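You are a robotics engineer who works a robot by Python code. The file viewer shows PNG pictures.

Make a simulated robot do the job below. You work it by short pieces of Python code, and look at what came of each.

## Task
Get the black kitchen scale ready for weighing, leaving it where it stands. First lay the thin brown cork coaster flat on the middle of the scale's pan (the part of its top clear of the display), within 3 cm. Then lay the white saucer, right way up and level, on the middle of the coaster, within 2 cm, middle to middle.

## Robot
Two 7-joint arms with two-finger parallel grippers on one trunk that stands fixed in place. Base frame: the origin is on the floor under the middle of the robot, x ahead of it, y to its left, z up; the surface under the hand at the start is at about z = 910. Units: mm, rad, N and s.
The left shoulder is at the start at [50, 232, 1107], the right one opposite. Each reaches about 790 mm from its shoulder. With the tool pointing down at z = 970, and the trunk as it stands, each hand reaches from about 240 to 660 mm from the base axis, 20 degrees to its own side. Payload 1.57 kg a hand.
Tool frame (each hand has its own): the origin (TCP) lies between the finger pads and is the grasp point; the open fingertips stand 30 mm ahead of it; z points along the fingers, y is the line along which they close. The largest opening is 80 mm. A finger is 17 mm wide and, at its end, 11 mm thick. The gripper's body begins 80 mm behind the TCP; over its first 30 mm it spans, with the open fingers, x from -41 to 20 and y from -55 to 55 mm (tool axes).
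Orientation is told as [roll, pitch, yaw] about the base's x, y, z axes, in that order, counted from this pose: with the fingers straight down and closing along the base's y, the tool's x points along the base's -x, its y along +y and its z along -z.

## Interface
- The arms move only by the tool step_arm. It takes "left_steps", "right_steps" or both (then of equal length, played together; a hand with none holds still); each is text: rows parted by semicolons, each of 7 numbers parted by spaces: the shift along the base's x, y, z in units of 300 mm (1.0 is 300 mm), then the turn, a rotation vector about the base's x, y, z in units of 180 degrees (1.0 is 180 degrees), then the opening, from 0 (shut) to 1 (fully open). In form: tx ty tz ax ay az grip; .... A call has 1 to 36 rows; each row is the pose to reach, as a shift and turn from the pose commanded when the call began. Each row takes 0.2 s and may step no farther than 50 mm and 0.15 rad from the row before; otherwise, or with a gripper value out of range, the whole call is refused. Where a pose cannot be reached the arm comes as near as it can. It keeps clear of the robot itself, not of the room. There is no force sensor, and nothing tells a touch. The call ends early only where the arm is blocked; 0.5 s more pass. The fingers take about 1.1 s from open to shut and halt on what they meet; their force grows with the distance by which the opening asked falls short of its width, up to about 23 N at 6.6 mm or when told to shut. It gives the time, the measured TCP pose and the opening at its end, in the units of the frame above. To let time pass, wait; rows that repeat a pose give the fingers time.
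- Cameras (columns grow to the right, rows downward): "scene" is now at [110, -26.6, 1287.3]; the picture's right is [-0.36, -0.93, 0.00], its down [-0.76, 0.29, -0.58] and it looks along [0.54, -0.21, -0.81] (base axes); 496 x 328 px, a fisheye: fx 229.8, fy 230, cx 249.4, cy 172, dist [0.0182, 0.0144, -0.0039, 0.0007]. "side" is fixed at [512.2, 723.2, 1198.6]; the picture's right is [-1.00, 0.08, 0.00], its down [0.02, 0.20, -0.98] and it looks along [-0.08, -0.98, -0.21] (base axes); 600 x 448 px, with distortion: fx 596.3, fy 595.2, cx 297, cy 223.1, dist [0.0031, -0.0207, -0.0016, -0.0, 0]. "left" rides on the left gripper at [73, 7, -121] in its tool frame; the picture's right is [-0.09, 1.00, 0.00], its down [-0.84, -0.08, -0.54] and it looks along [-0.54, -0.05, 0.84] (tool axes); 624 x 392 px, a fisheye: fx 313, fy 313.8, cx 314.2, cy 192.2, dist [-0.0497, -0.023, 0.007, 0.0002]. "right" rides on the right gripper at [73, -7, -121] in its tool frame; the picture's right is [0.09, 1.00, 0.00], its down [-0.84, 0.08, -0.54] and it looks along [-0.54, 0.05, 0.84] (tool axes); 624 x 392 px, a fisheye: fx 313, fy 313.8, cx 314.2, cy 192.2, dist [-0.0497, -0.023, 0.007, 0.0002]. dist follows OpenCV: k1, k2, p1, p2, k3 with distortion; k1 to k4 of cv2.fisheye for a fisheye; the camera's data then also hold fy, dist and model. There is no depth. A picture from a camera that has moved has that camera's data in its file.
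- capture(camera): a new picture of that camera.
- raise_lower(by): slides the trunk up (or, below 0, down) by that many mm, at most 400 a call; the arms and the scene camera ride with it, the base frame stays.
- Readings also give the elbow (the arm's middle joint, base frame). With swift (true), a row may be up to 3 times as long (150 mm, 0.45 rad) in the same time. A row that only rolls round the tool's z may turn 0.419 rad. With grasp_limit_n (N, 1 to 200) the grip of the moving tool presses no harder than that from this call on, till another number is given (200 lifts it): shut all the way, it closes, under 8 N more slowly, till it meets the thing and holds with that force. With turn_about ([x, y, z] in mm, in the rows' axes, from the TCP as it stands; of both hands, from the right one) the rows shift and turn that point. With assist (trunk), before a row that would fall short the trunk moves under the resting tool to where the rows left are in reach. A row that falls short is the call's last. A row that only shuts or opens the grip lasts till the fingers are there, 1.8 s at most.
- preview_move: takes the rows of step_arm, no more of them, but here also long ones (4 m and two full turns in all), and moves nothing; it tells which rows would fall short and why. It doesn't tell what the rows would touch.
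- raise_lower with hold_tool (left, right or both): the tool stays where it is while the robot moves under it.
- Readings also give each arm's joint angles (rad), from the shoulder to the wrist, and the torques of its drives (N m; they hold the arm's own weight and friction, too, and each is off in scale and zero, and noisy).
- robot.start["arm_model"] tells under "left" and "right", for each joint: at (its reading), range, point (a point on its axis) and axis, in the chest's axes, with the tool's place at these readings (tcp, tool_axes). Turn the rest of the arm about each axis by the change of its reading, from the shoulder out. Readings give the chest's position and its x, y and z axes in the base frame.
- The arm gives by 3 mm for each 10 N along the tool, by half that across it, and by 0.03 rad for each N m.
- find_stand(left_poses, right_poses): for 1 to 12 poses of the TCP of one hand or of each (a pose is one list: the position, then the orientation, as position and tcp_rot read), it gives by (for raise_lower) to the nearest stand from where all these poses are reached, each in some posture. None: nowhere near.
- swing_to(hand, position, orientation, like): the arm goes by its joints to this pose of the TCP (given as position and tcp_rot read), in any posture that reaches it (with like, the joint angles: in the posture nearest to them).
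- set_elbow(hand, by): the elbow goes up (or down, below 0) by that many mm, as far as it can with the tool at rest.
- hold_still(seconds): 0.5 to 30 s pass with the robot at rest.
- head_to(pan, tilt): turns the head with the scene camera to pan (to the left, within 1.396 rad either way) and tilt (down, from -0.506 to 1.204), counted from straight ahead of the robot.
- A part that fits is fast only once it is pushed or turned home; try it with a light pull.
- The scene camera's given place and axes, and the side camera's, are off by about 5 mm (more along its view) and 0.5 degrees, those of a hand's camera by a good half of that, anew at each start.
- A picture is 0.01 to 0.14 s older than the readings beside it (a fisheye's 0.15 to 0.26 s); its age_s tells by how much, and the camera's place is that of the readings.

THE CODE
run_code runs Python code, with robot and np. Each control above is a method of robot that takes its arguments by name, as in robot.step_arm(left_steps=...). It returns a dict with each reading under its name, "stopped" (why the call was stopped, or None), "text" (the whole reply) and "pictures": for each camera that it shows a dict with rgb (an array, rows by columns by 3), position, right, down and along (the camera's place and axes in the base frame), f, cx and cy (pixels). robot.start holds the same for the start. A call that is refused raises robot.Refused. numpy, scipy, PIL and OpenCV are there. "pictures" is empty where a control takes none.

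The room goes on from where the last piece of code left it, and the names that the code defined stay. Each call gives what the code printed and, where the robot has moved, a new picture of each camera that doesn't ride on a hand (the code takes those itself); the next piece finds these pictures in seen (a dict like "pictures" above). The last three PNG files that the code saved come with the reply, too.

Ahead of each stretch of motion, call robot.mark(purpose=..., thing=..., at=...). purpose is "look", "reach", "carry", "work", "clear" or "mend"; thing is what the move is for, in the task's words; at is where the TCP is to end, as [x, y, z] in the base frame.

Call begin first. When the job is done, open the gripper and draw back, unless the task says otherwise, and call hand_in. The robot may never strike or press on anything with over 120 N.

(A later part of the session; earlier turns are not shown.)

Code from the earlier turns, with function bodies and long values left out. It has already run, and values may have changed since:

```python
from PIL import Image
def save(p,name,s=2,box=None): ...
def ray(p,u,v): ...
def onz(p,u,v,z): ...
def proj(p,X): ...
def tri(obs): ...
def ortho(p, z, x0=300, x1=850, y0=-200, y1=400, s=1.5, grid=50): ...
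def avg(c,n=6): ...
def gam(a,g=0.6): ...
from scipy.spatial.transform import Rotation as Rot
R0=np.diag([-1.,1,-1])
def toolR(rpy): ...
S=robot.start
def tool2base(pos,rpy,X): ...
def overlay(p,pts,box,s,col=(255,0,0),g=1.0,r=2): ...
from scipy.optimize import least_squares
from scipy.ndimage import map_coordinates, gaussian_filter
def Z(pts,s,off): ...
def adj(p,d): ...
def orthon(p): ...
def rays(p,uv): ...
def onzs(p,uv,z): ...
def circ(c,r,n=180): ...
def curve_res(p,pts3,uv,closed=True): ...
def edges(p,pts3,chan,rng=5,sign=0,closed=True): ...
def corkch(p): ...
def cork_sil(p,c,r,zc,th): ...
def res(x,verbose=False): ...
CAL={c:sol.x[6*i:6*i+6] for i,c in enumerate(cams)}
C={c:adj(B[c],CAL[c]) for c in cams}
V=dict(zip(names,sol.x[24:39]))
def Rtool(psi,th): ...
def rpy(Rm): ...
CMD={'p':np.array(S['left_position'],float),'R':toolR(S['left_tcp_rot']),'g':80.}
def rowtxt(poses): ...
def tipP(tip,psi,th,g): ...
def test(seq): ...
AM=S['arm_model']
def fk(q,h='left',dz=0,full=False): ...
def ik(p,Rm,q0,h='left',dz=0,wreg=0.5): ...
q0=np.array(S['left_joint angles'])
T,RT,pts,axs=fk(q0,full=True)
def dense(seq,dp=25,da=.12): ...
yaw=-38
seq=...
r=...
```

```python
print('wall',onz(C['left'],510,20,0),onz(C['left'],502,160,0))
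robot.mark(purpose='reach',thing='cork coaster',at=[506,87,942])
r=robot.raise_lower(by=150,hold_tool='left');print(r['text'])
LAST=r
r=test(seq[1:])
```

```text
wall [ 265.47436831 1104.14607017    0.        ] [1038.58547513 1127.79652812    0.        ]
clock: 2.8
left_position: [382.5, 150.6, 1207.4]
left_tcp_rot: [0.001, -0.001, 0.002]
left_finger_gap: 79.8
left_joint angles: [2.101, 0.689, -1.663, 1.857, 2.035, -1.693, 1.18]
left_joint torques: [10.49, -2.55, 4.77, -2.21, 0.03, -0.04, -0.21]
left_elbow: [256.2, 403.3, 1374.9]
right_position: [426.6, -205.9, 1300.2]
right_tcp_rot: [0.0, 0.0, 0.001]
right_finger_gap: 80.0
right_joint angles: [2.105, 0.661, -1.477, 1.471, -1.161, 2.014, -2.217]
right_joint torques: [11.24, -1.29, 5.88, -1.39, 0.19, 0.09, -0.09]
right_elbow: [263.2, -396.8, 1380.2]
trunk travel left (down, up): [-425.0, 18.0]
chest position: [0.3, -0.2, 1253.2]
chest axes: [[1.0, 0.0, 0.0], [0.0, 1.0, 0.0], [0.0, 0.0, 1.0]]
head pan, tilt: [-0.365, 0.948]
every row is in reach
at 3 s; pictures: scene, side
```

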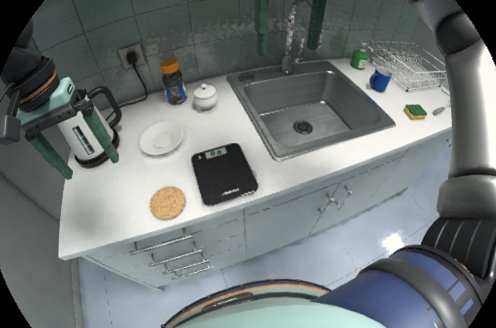

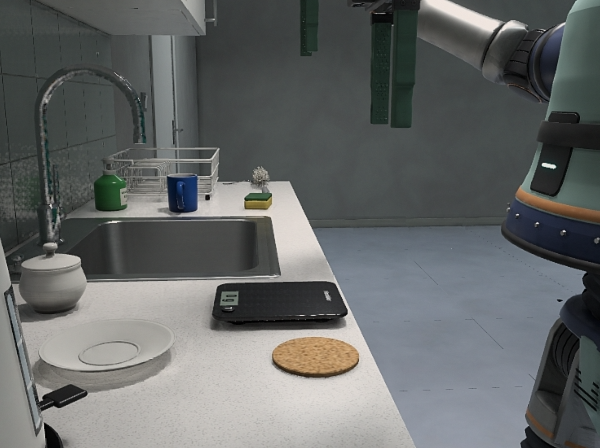

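```python
from scipy.interpolate import PchipInterpolator
def plan(wps,dp=38,da=.12,ease=True):
    seq=[(CMD['p'],CMD['R'],CMD['g'])]+list(wps)
    L=[0]
    for a,b in zip(seq[:-1],seq[1:]):
        L.append(L[-1]+max(np.linalg.norm(b[0]-a[0])/dp,Rot.from_matrix(b[1]@a[1].T).magnitude()/da,1e-3))
    Y=np.array([np.r_[s[0],Rot.from_matrix(s[1]@CMD['R'].T).as_rotvec(),s[2]] for s in seq])
    f=PchipInterpolator(L,Y) if len(seq)>2 else (lambda u: Y[0]+(Y[1]-Y[0])*u/L[-1])
    n=max(2,int(np.ceil(L[-1]+(1.5 if ease else 0))))
    while True:
        w=np.ones(n)
        if ease and n>=3: w[0]=.55;w[-1]=.4
        if ease and n>=6: w[-2]=.75
        u=np.cumsum(w)/w.sum()*L[-1];ys=[f(x) for x in u]
        rows=[(y[:3],Rot.from_rotvec(y[3:6]).as_matrix()@CMD['R'],y[6]) for y in ys]
        al=[seq[0]]+rows
        if all(np.linalg.norm(b[0]-a[0])<48 and Rot.from_matrix(b[1]@a[1].T).magnitude()<.145 for a,b in zip(al[:-1],al[1:])): return rows
        n+=1
def chain(*segs):
    # segs: (waypoints, kwargs) played one after the other in one call
    keep=dict(CMD);rows=[]
    for w,k in segs:
        rr=plan(w,**k);rows+=rr;CMD.update(p=rr[-1][0],R=rr[-1][1],g=rr[-1][2])
    CMD.update(keep);return rows
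def meas(r=None):
    r=r or LAST;return np.array(r['left_position'],float),toolR(r['left_tcp_rot'])
def go(rows,**kw):
    global LAST
    pv=robot.preview_move(left_steps=rowtxt(rows))
    if 'every row is in reach' not in pv['text']: print('NOT MOVED',pv['text']);return None
    r=robot.step_arm(left_steps=rowtxt(rows),**kw);LAST=r
    CMD.update(p=np.array(rows[-1][0]),R=rows[-1][1],g=rows[-1][2])
    p,Rm=meas(r)
    print('rows',len(rows),'stopped',r['stopped'],'t',r['clock'],'tcp',p,'err',(p-CMD['p']).round(1),'roterr',Rot.from_matrix(Rm@CMD['R'].T).as_rotvec().round(3),'tip',(p+30*Rm[:,2]).round(1),'gap',r['left_finger_gap'])
    print('  q',r['left_joint angles'],'tq',r['left_joint torques'],'elbow',r['left_elbow'],'chest',r['chest position'])
    return r
# calibrated hand cameras in tool frame
HC={}
for h in('left','right'):
    Rm=toolR(S[h+'_tcp_rot']);HC[h]=(Rm.T@CAL[h][:3],Rm.T@CAL[h][3:])
def cam(c,n=3):
    p=orthon(avg(c,n))
    if c in HC:
        Rm=toolR(LAST[c+'_tcp_rot']);return adj(p,np.r_[Rm@HC[c][0],Rm@HC[c][1]])
    return adj(p,CAL[c])
def fingerpts(r=None,g=None):
    r=r or LAST;g=r['left_finger_gap'] if g is None else g
    return tool2base(r['left_position'],r['left_tcp_rot'],[[x,s*y,30] for x in(-8,8) for s in(-1,1) for y in(g/2,g/2+11)])
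robot.mark(purpose='reach',thing='cork coaster',at=[506,87,942])
go(plan([tipP((490,95,1010),-90,90,44),tipP((506,87,930),-90,90,44)]))
L1=cam('left');S1=cam('side');H1=[(dict(LAST),L1,S1)]
pts=np.vstack([circ((V['cx'],V['cy'],V['zc']+4.5),49.5,40),fingerpts(),circ((V['sx'],V['sy'],V['sz']),V['sr'],40)])
Image.fromarray(overlay(L1,pts,(0,0,624,392),2.4)).save('a.png')
Image.fromarray(overlay(S1,pts,(220,270,390,390),8)).save('b.png')
```

```text
rows 10 stopped None t 5.4 tcp [506.5  89.4 960.9] err [0.5 2.4 0.9] roterr [ 0.001  0.001 -0.   ] tip [506.5  89.4 930.9] gap 44.0
  q [1.566, 0.304, -1.885, 1.286, 1.658, -1.267, 0.972] tq [14.05, -0.3, 4.74, -0.46, -0.1, 0.02, -0.16] elbow [337.7, 302.1, 1252.9] chest [-0.7, -0.4, 1261.4]
at 5 s; pictures: scene, side, a.png, b.png
```

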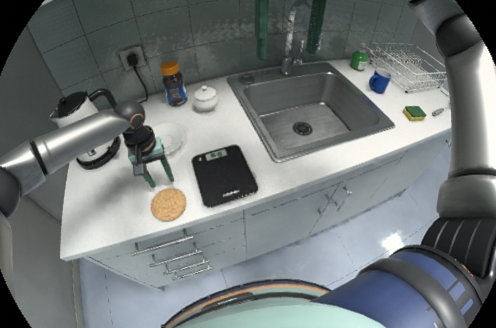

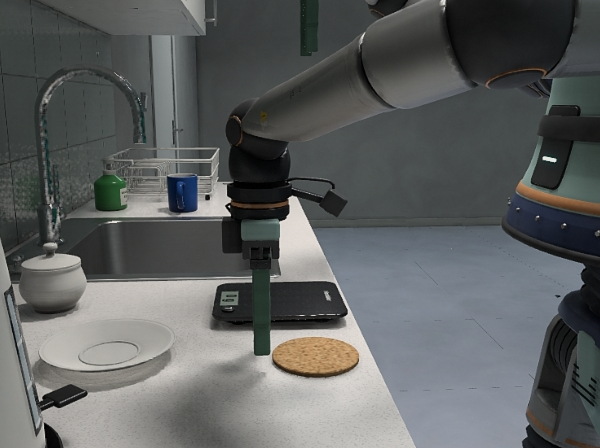

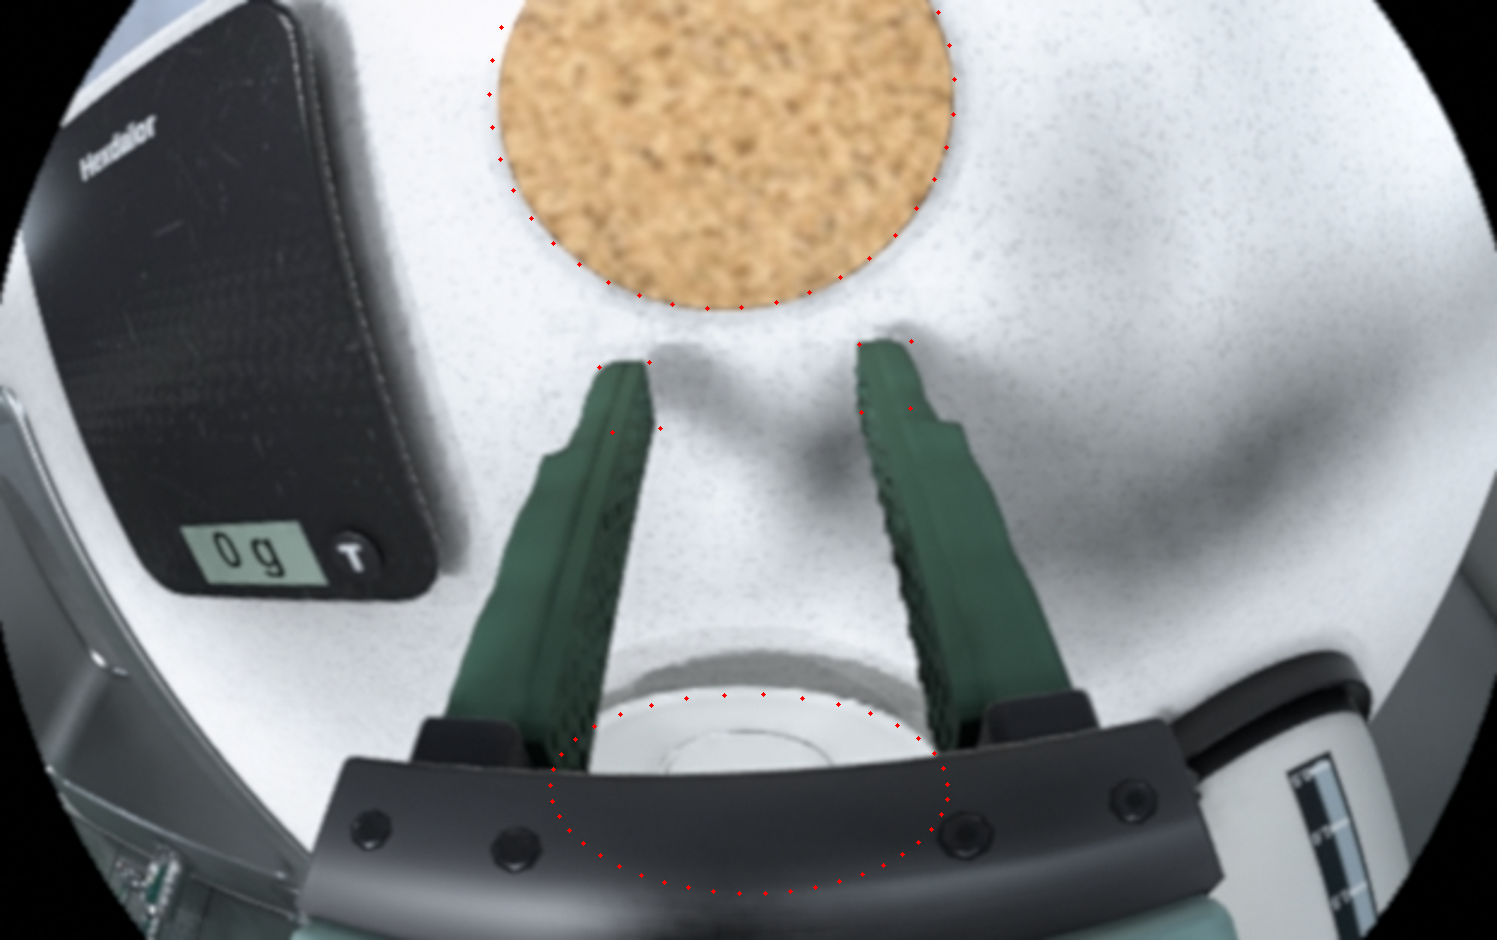

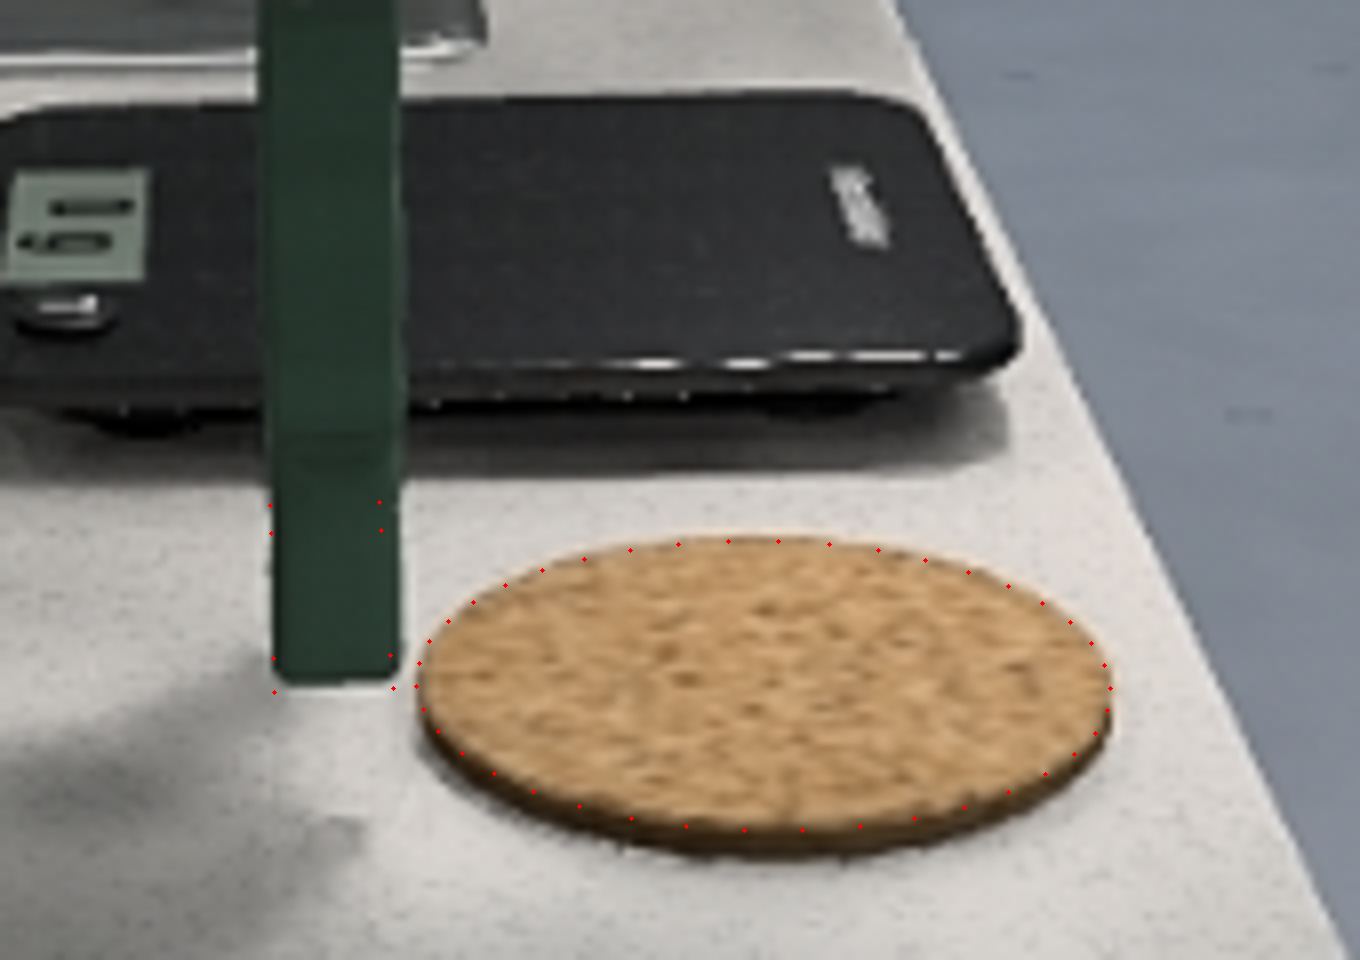

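```python
robot.mark(purpose='work',thing='cork coaster',at=[446,86,942])
go(chain(([tipP((504,85,911),-90,90,44)],dict(dp=12)),([tipP((446,84,911),-90,90,44)],dict(dp=12))))
L1=cam('left');S1=cam('side');H1.append((dict(LAST),L1,S1))
pts=np.vstack([circ((394.5,86,V['zc']+4.5),49.5,40),fingerpts()])
Image.fromarray(overlay(L1,pts,(0,0,624,392),2.4)).save('a.png')
Image.fromarray(overlay(S1,pts,(260,290,430,400),8)).save('b.png')
```

```text
rows 11 stopped None t 8.0 tcp [446.4  85.8 939.9] err [ 0.4  1.8 -1.1] roterr [ 0.001 -0.001  0.002] tip [446.4  85.8 909.9] gap 44.0
  q [1.58, 0.382, -1.943, 1.581, 1.574, -1.203, 1.199] tq [12.12, -1.2, 5.11, -0.19, -0.02, 0.09, -0.16] elbow [329.8, 327.9, 1254.6] chest [-0.6, -0.4, 1257.7]
at 8 s; pictures: scene, side, a.png, b.png
```

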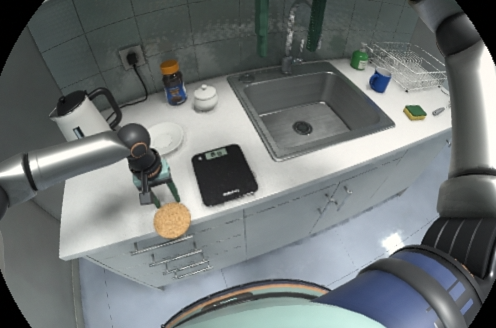

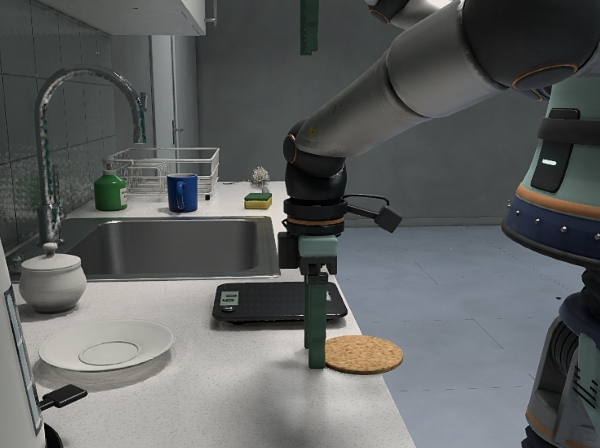

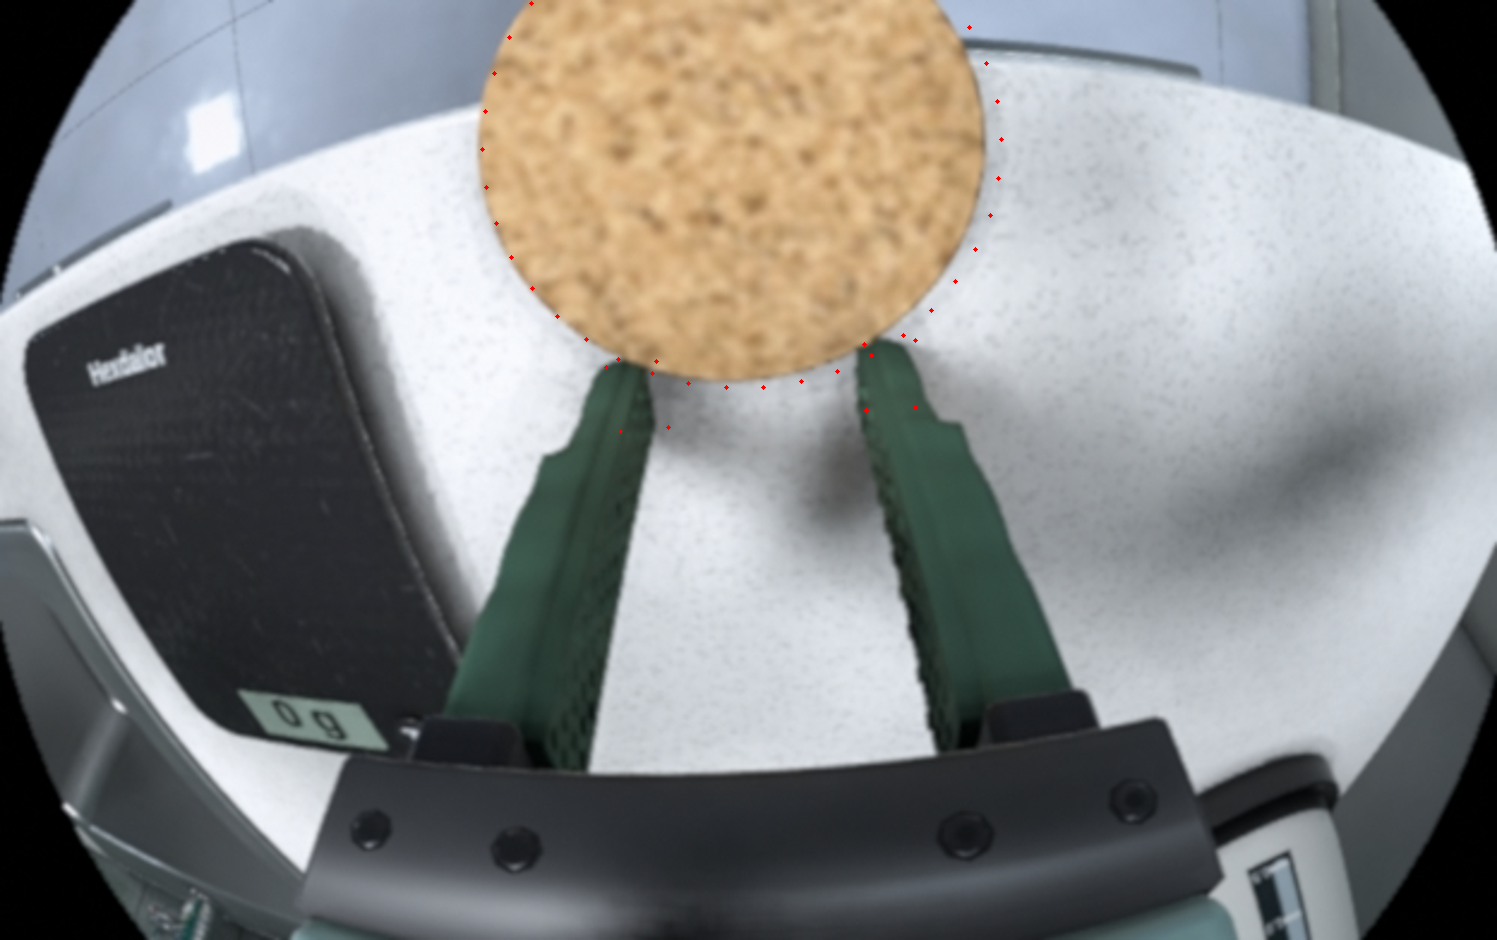

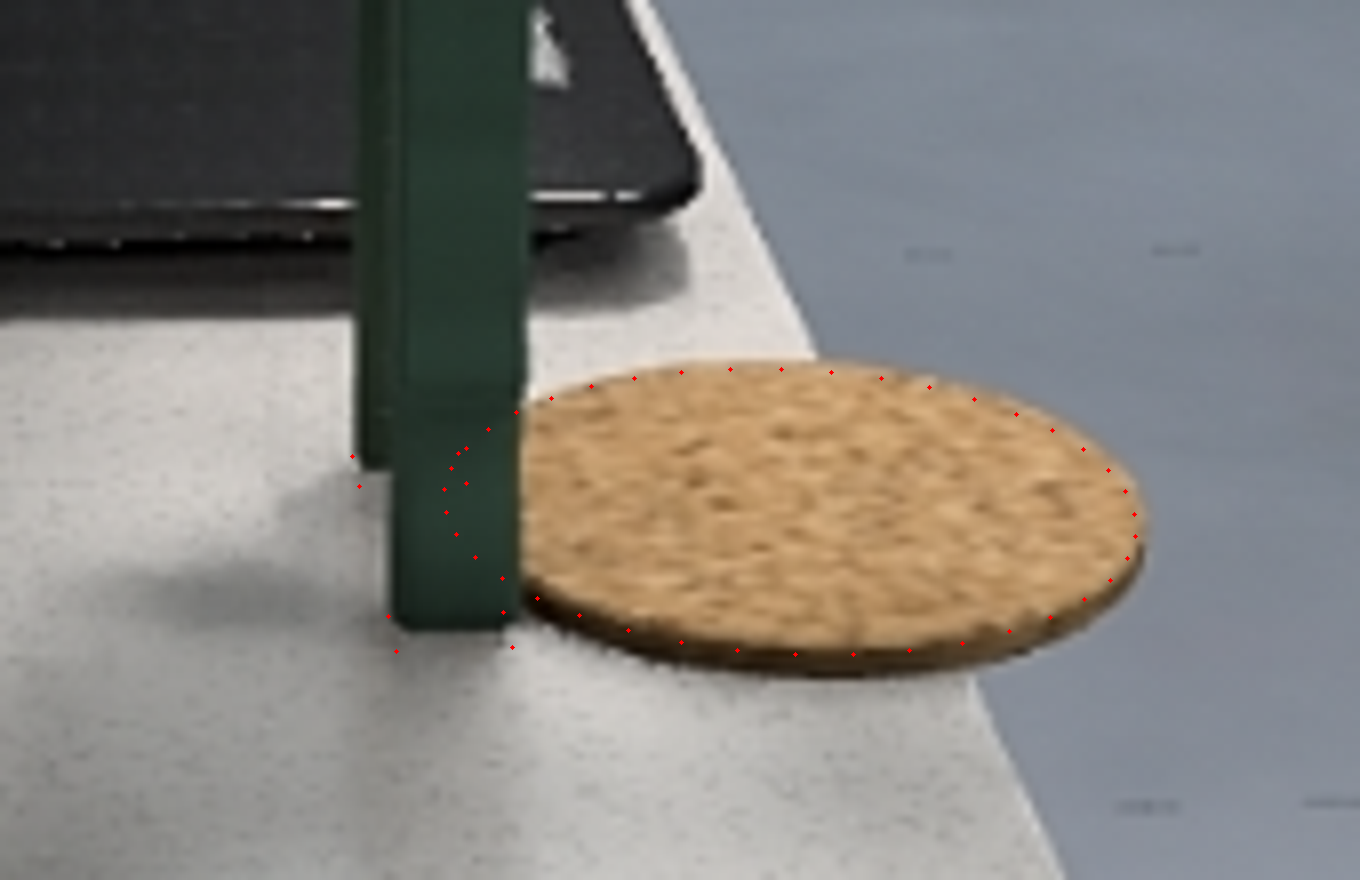

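```python
def fitcork(ps,c,z,th=4.5,mask=None):
    out=[]
    for p in ps:
        cc=np.array(c,float)
        for it in range(3):
            sil=cork_sil(p,cc,49.5,z,th)[::3];a=np.asarray(p['rgb']).astype(float)
            ch=gaussian_filter((a[...,0]-a[...,2])/(a.sum(2)+60),0.6)
            e=edges(p,sil,ch,3 if it==0 else 2)
            s=least_squares(lambda x:curve_res(p,cork_sil(p,x,49.5,z,th),e),cc,loss='cauchy',f_scale=.4);cc=s.x
        out.append(cc.round(1))
    return out
print(fitcork([S1,cam('scene'),cam('right')],(393,85),910.8))
# rough hand model for clearance checks
def handpts(p,Rm,g):
    X=[]
    for s in(-1,1):
        for z,t in((30,11),(15,11.5),(0,12),(-6,12),(-8,17),(-30,18),(-55,18),(-70,20)):
            for x in(-8.5,8.5):
                X+= [[x,s*g/2,z],[x,s*(g/2+t),z]]
    for z in(-80,-110):
        X+=[[x,y,z] for x in(-41,20) for y in(-55,55)]
    X+=[[73+a,7+b,-121+c] for a in(-18,18) for b in(-18,18) for c in(-18,18)]
    for z in(-130,-170,-210): X+=[[42*np.cos(t),42*np.sin(t),z] for t in np.arange(0,6.28,.785)]
    return p+np.array(X)@Rm.T
def dbox(X,lo,hi): 
    d=np.maximum(np.array(lo)-X,X-np.array(hi));return np.linalg.norm(np.maximum(d,0),axis=1)+np.minimum(d.max(1),0)
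def ddisc(X,c,r,z0,z1):
    d=np.stack([np.hypot(X[:,0]-c[0],X[:,1]-c[1])-r,np.maximum(z0-X[:,2],X[:,2]-z1)],1);return np.linalg.norm(np.maximum(d,0),axis=1)+np.minimum(d.max(1),0)
def clear(rows,cc):
    for p,Rm,g in rows:
        X=handpts(p,Rm,g);print((p+30*Rm[:,2]).round(0),round(g),'counter',dbox(X,(378,-2000,878),(1000,500,910.8)).min().round(1),'coaster',ddisc(X,cc[:2],49.5,cc[2],cc[2]+4.5).min().round(1),'scale',(dbox(X,(410,-132,911),(546,-26,911)).clip(0)*0+np.hypot(np.maximum(dbox(np.c_[X[:,:2],np.full(len(X),911)],(410,-132,900),(546,-26,920))-20,0),np.maximum(X[:,2]-929,0))).min().round(1))
rows=plan([tipP((447,86,935),-88,88,44),tipP((400,112,962),-66,55,34),tipP((348,128,945),-46,20,26),tipP((341,123,913),-38,0,22)])
clear(rows,(393,84.5,910.8))
print(robot.preview_move(left_steps=rowtxt(rows))['text'])
```

```text
[array([392.7,  83.2]), array([393.8,  86. ]), array([392.2,  86.8])]
[447.  86. 933.] 44 counter 21.6 coaster 17.4 scale 58.7
[445.  89. 942.] 44 counter 27.9 coaster 24.0 scale 64.4
[439.  94. 948.] 42 counter 31.3 coaster 26.9 scale 72.3
[430.  99. 953.] 40 counter 33.3 coaster 28.8 scale 81.3
[419. 104. 957.] 38 counter 34.4 coaster 29.9 scale 90.5
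[409. 109. 960.] 36 counter 35.0 coaster 30.5 scale 98.9
[400. 112. 962.] 34 counter 35.1 coaster 30.6 scale 106.1
[391. 115. 963.] 33 counter 33.9 coaster 29.5 scale 112.6
[380. 119. 961.] 31 counter 31.0 coaster 27.0 scale 119.2
[370. 122. 958.] 30 counter 28.7 coaster 24.8 scale 125.9
[360. 125. 954.] 28 counter 29.1 coaster 23.9 scale 132.2
[353. 127. 950.] 27 counter 30.8 coaster 23.5 scale 137.4
[348. 128. 945.] 26 counter 31.8 coaster 22.6 scale 140.8
[345. 127. 938.] 25 counter 31.7 coaster 20.9 scale 142.0
[342. 126. 927.] 23 counter 31.7 coaster 17.8 scale 141.8
[341. 124. 918.] 22 counter 31.9 coaster 17.1 scale 141.1
[341. 123. 913.] 22 counter 31.8 coaster 17.8 scale 140.5
every row is in reach
at 8 s; pictures: scene, side
```

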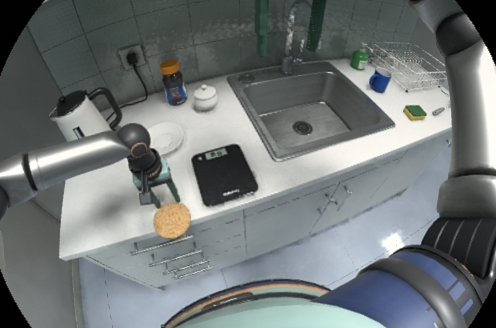

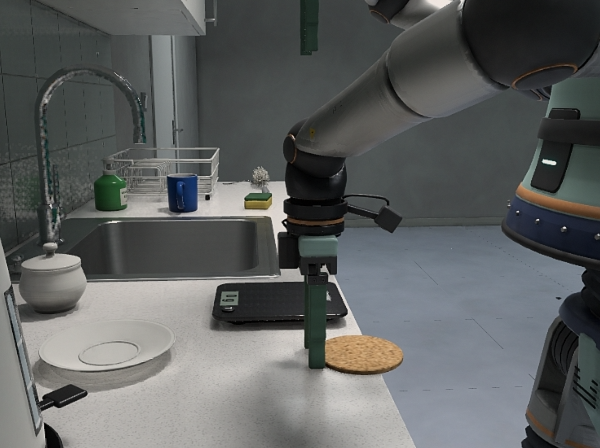

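```python
robot.mark(purpose='reach',thing='cork coaster',at=[344,123,913])
rows=plan([tipP((447,86,935),-88,88,44),tipP((400,112,964),-66,55,34),tipP((346,128,947),-46,20,26),tipP((341,123,913),-38,0,22)],da=.1,dp=30)
go(rows)
L1=cam('left');S1=cam('side');H1.append((dict(LAST),L1,S1))
pts=np.vstack([circ((393,85,V['zc']+4.5),49.5,40),fingerpts()])
Image.fromarray(overlay(L1,pts,(0,0,624,392),2.4)).save('a.png')
Image.fromarray(overlay(S1,pts,(310,300,480,410),8)).save('b.png')
```

```text
rows 20 stopped None t 13.0 tcp [318.  141.9 912.3] err [ 0.6  0.4 -0.7] roterr [-0.002 -0.003  0.   ] tip [341.6 123.4 912.4] gap 21.8
  q [-0.651, 0.33, -0.112, 1.913, -0.735, 0.559, 2.429] tq [-1.23, 1.5, 0.63, 5.66, 0.25, 0.51, -0.11] elbow [-105.3, 326.3, 1029.2] chest [-0.6, -0.5, 1262.2]
at 13 s; pictures: scene, side, a.png, b.png
```

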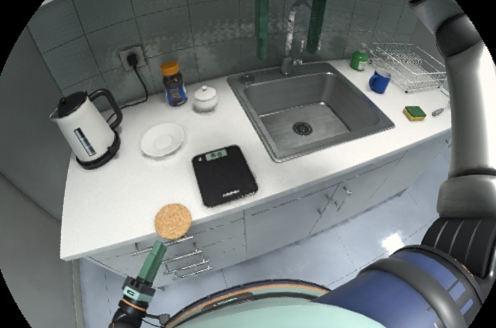

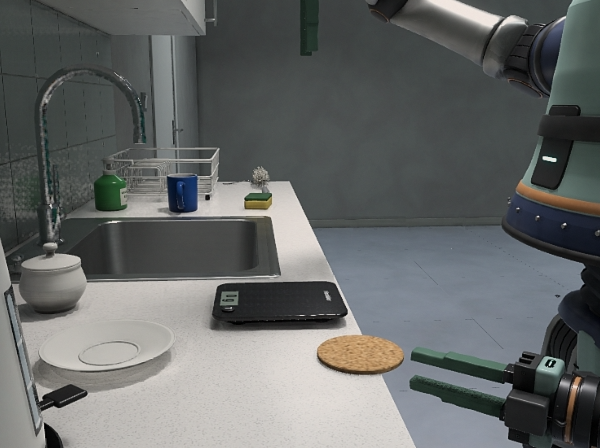

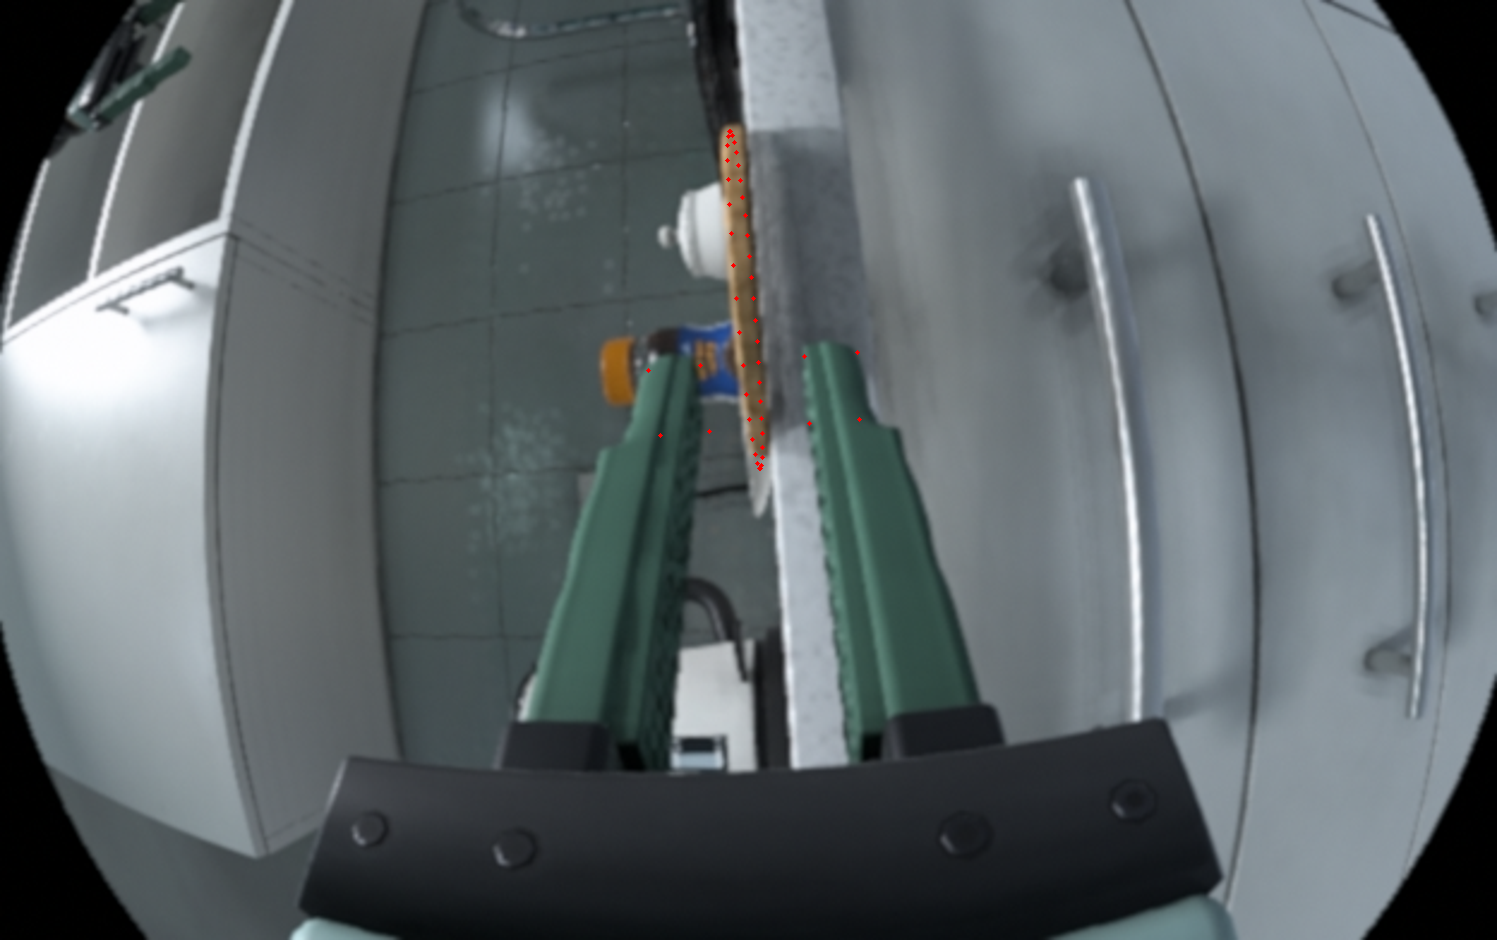

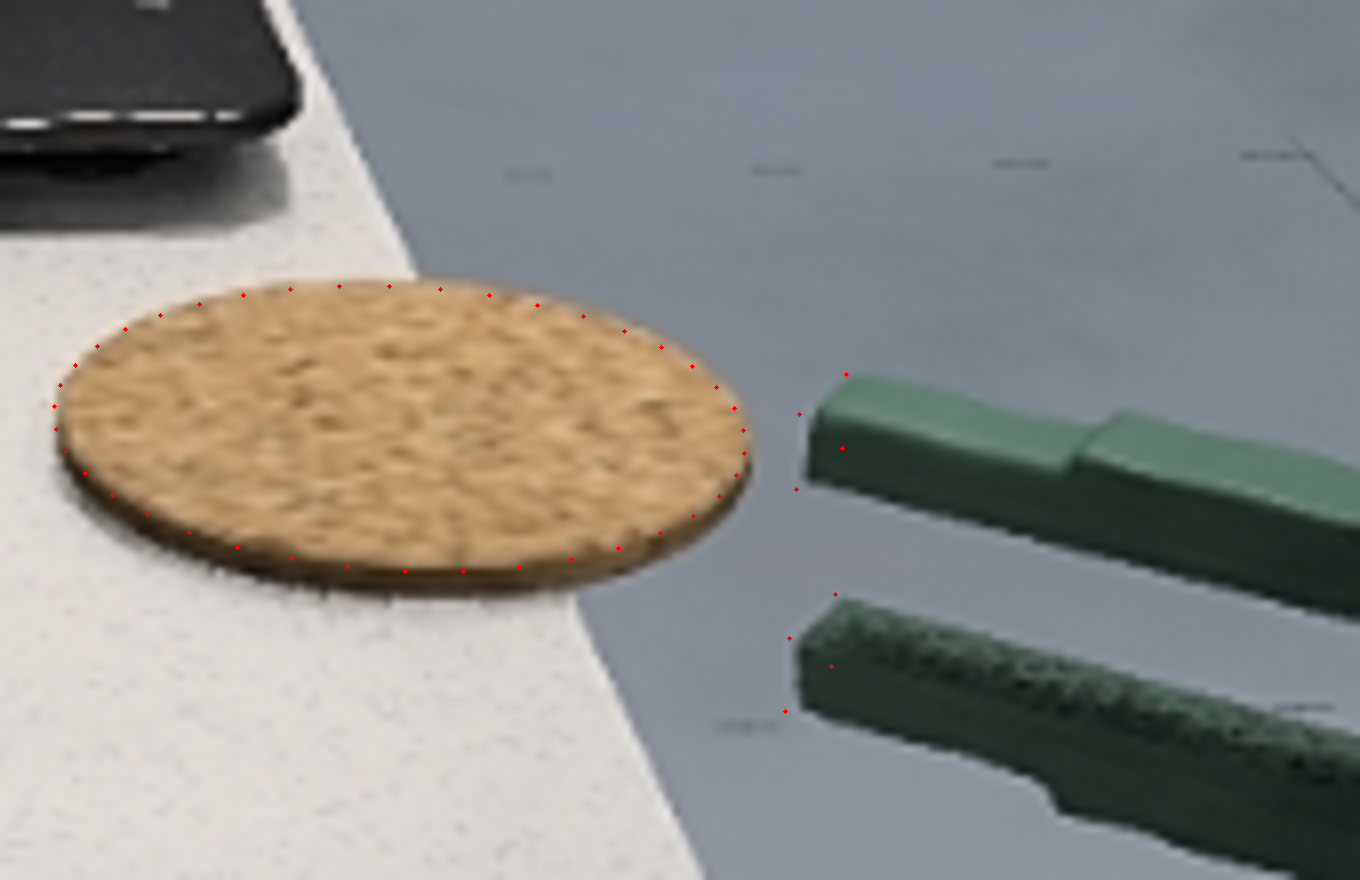

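```python
HT={}
for h in('left','right'):
    Rm=toolR(S[h+'_tcp_rot']);HT[h]={'position':Rm.T@(C[h]['position']-np.array(S[h+'_position'])),**{k:Rm.T@C[h][k] for k in('right','down','along')}}
print(HT['left'])
def setpose(p,h,pos,Rm):
    q=dict(p);q['position']=pos+Rm@HT[h]['position']
    for k in('right','down','along'): q[k]=Rm@HT[h][k]
    return q
def cam(c,n=3):
    p=orthon(avg(c,n))
    if c in HT: return setpose(p,c,np.array(LAST[c+'_position']),toolR(LAST[c+'_tcp_rot']))
    return adj(p,CAL[c])
rr=robot.capture(camera='left');print(rr['text'])
pos,Rm=meas();print(Rm.T@(rr['pictures']['left']['position']-pos))
L1=cam('left')
pts=np.vstack([circ((393,85,V['zc']+4.5),49.5,40),fingerpts()])
im=overlay(L1,pts,(250,30,390,230),6)
im2=overlay(L1,np.vstack([circ((393,85,V['zc']),49.5,40),[[378,y,V['zc']] for y in range(-100,200,10)]]),(250,30,390,230),6,col=(0,0,255))
Image.fromarray(np.hstack([im,im2])).save('a.png')
```

```text
{'position': array([  72.05445   ,    7.25699019, -114.52794547]), 'right': array([-9.22767714e-02,  9.95733195e-01,  6.34348011e-04]), 'down': array([-0.83901263, -0.07741002, -0.53857729]), 'along': array([-0.53623019, -0.0502304 ,  0.84257587])}
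taken
[  72.8753374     6.31444796 -120.35718901]
at 13 s; pictures: a.png
```

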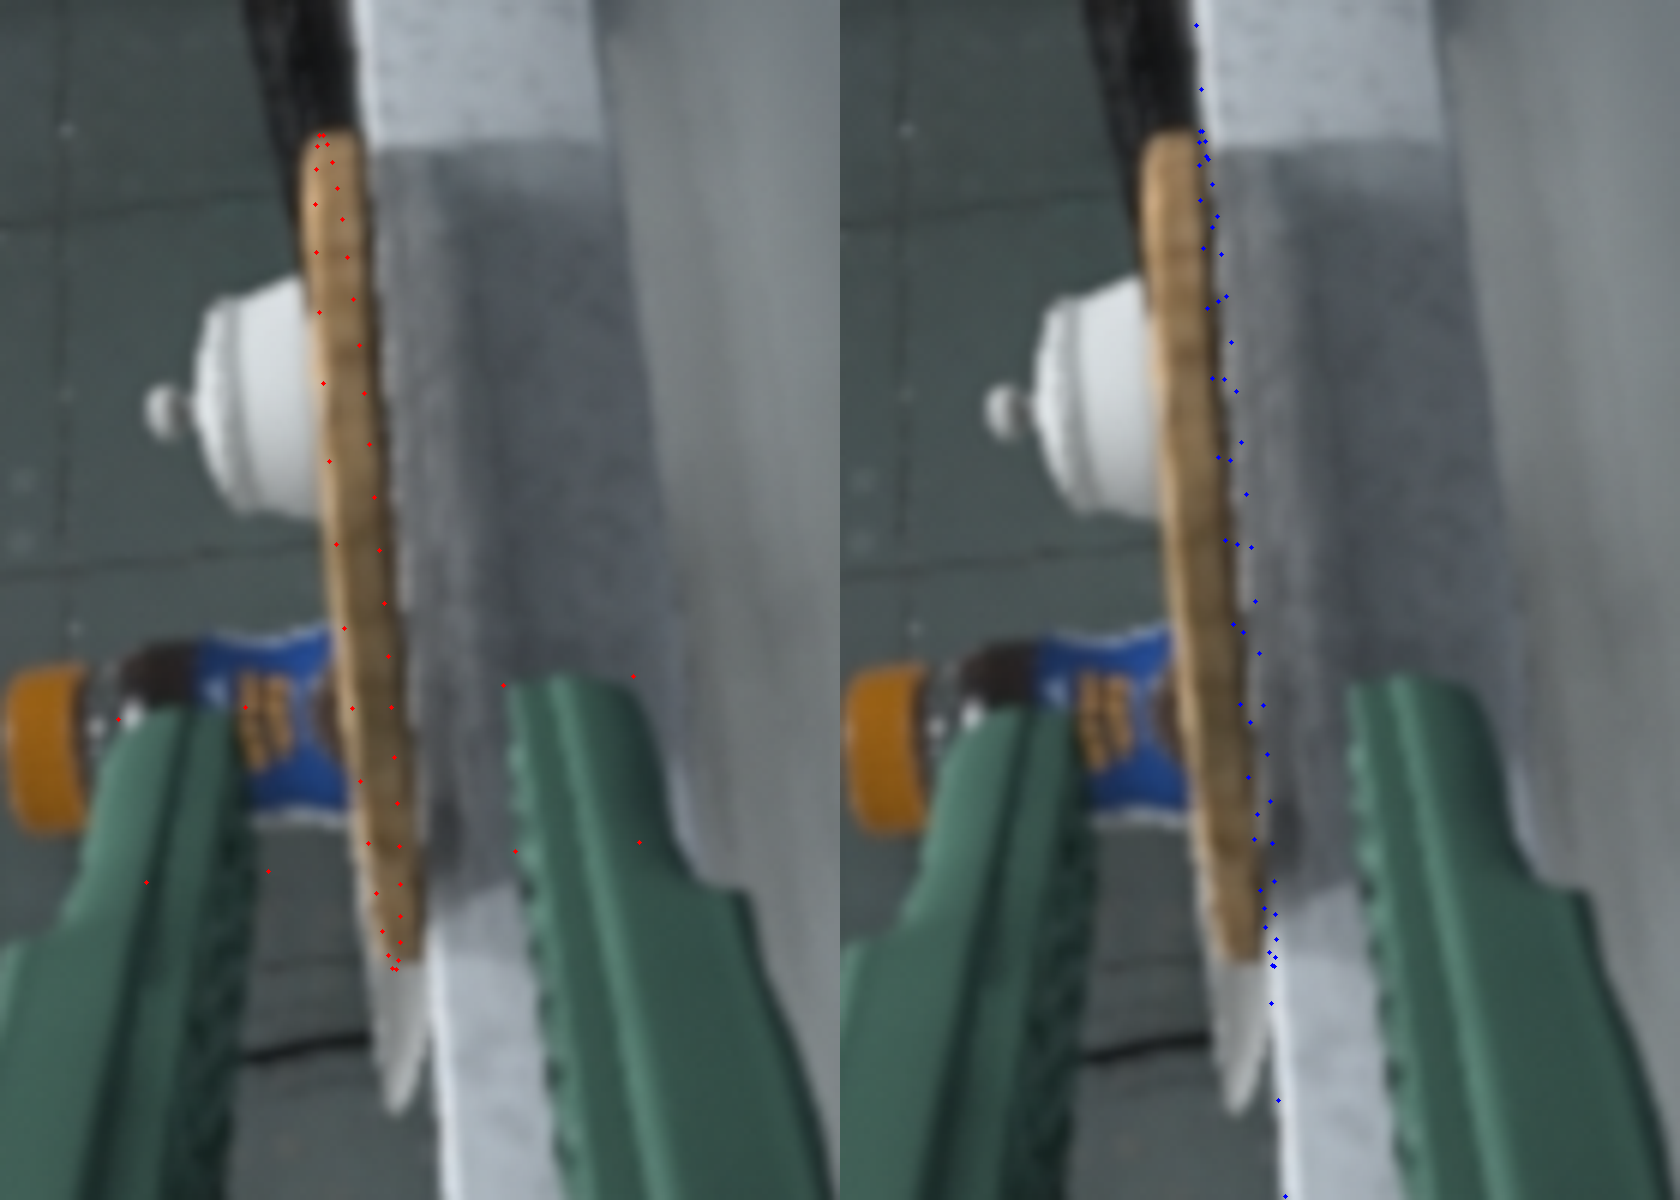

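```python
Lsau=L1
rows=plan([tipP((367,104.5,914.7),-38,0,14)],dp=13)
rows+=[(rows[-1][0],rows[-1][1],0)]
go(rows)
L1=cam('left');S1=cam('side')
pts=np.vstack([circ((393,85,V['zc']+5.5),49.5,40),fingerpts()])
Image.fromarray(overlay(L1,pts,(200,0,440,260),4)).save('a.png')
Image.fromarray(overlay(S1,pts,(310,300,480,410),8)).save('b.png')
```

```text
rows 5 stopped None t 14.6 tcp [343.8 122.8 915.3] err [ 0.4 -0.2  0.6] roterr [-0.002 -0.003  0.   ] tip [367.4 104.3 915.4] gap 4.9
  q [-0.552, 0.332, -0.19, 1.894, -0.763, 0.469, 2.459] tq [-0.08, 1.25, 0.86, 5.68, 0.3, 0.58, -0.17] elbow [-83.0, 325.2, 1013.8] chest [-0.6, -0.5, 1262.1]
at 15 s; pictures: scene, side, a.png, b.png
```

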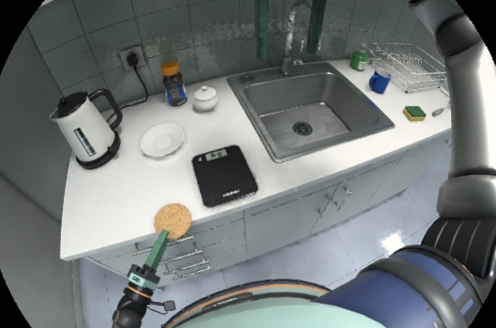

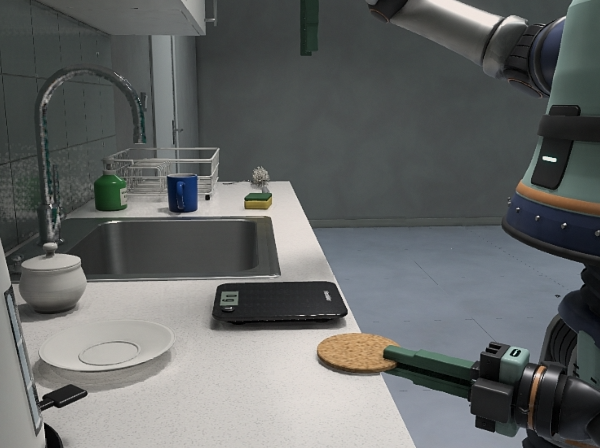

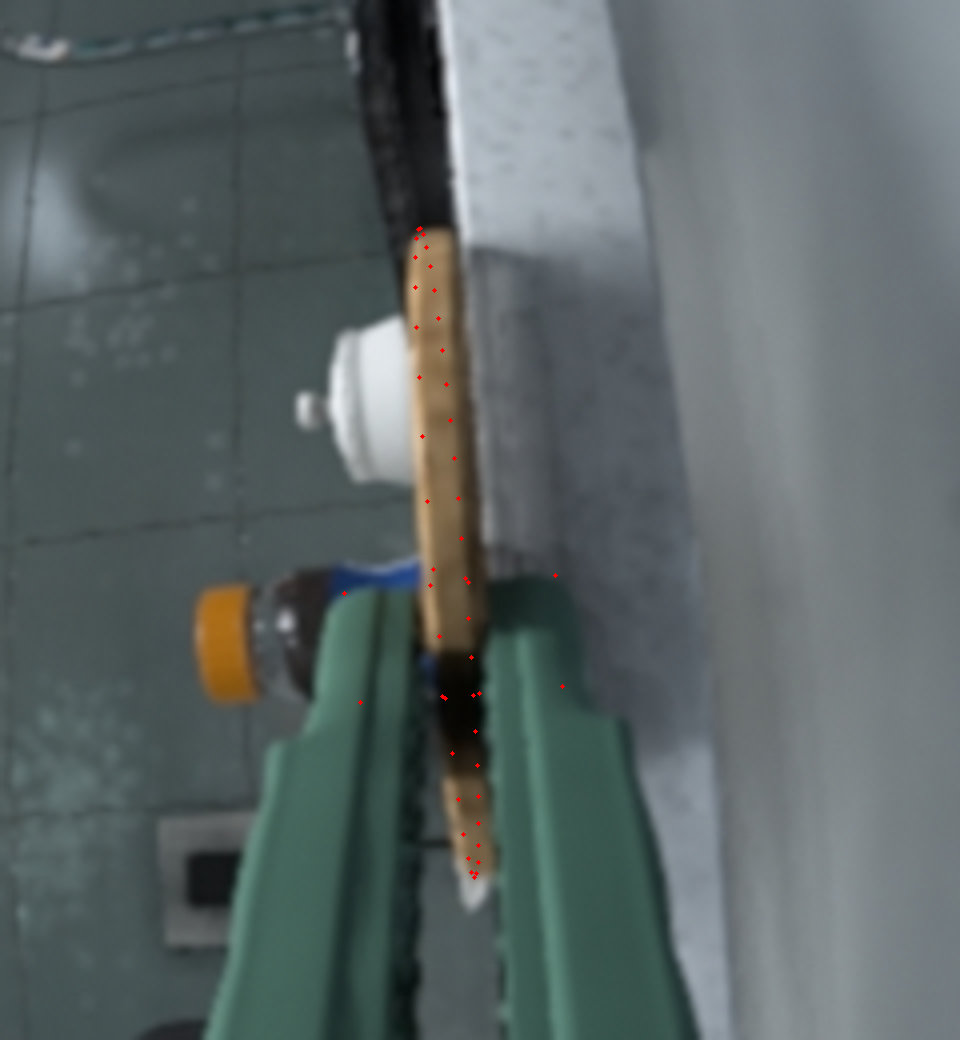

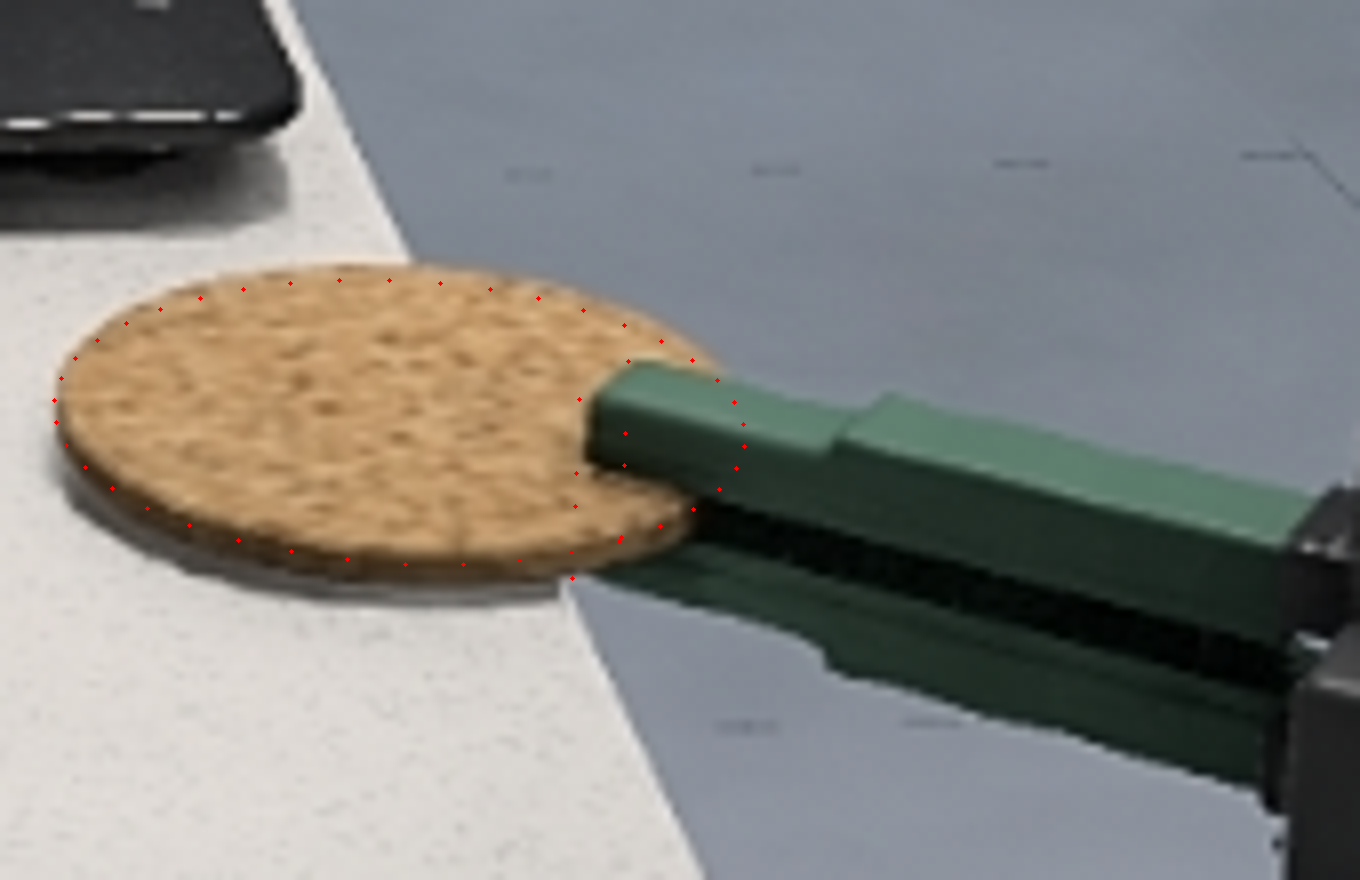

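```python
robot.mark(purpose='carry',thing='cork coaster',at=[371,13,931])
rows=plan([tipP((367,100,935),-38,0,0),tipP((373,65,952),-40,0,0),tipP((387,5,950),-44,0,0),tipP((392,-8,936),-45,0,0)],dp=24)
clear(rows,(0,0,0))
go(rows)
L1=cam('left');S1=cam('side');R1=cam('right')
def scaleoutline(z):
    P_=[]
    for (cx,cy,a0) in((546,-26,0),(410,-26,90),(410,-132,180),(546,-132,270)):
        for a in np.radians(np.arange(a0,a0+91,15)): P_.append([cx+20*np.cos(a),cy+20*np.sin(a),z])
    return np.array(P_)
pts=np.vstack([scaleoutline(928.9),fingerpts()])
Image.fromarray(overlay(L1,pts,(200,0,440,260),5,g=.7)).save('a.png')
Image.fromarray(overlay(S1,pts,(200,260,420,380),7,g=.8)).save('b.png')
```

```text
[367. 103. 927.] 0 counter 8.0 coaster 903.1 scale 111.3
[368.  93. 942.] 0 counter 21.0 coaster 916.3 scale 101.9
[372.  71. 951.] 0 counter 29.5 coaster 923.7 scale 81.7
[376.  51. 952.] 0 counter 30.1 coaster 923.4 scale 61.7
[381.  28. 951.] 0 counter 29.2 coaster 922.5 scale 41.1
[386.   9. 950.] 0 counter 26.3 coaster 921.6 scale 23.6
[390.  -3. 944.] 0 counter 18.4 coaster 915.8 scale 11.8
[392.  -8. 936.] 0 counter 10.7 coaster 908.7 scale 6.8
rows 8 stopped None t 16.6 tcp [371.5  14.  935.9] err [ 0.7  0.8 -0.1] roterr [-0.004 -0.006  0.004] tip [392.8  -7.1 936.1] gap 4.9
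  q [-0.276, 0.335, -0.545, 1.873, -0.874, 0.213, 2.564] tq [2.81, -0.26, 0.39, 6.02, 0.2, 0.38, -0.12] elbow [-8.5, 320.8, 983.7] chest [-0.5, -0.7, 1260.6]
at 17 s; pictures: scene, side, a.png, b.png
```

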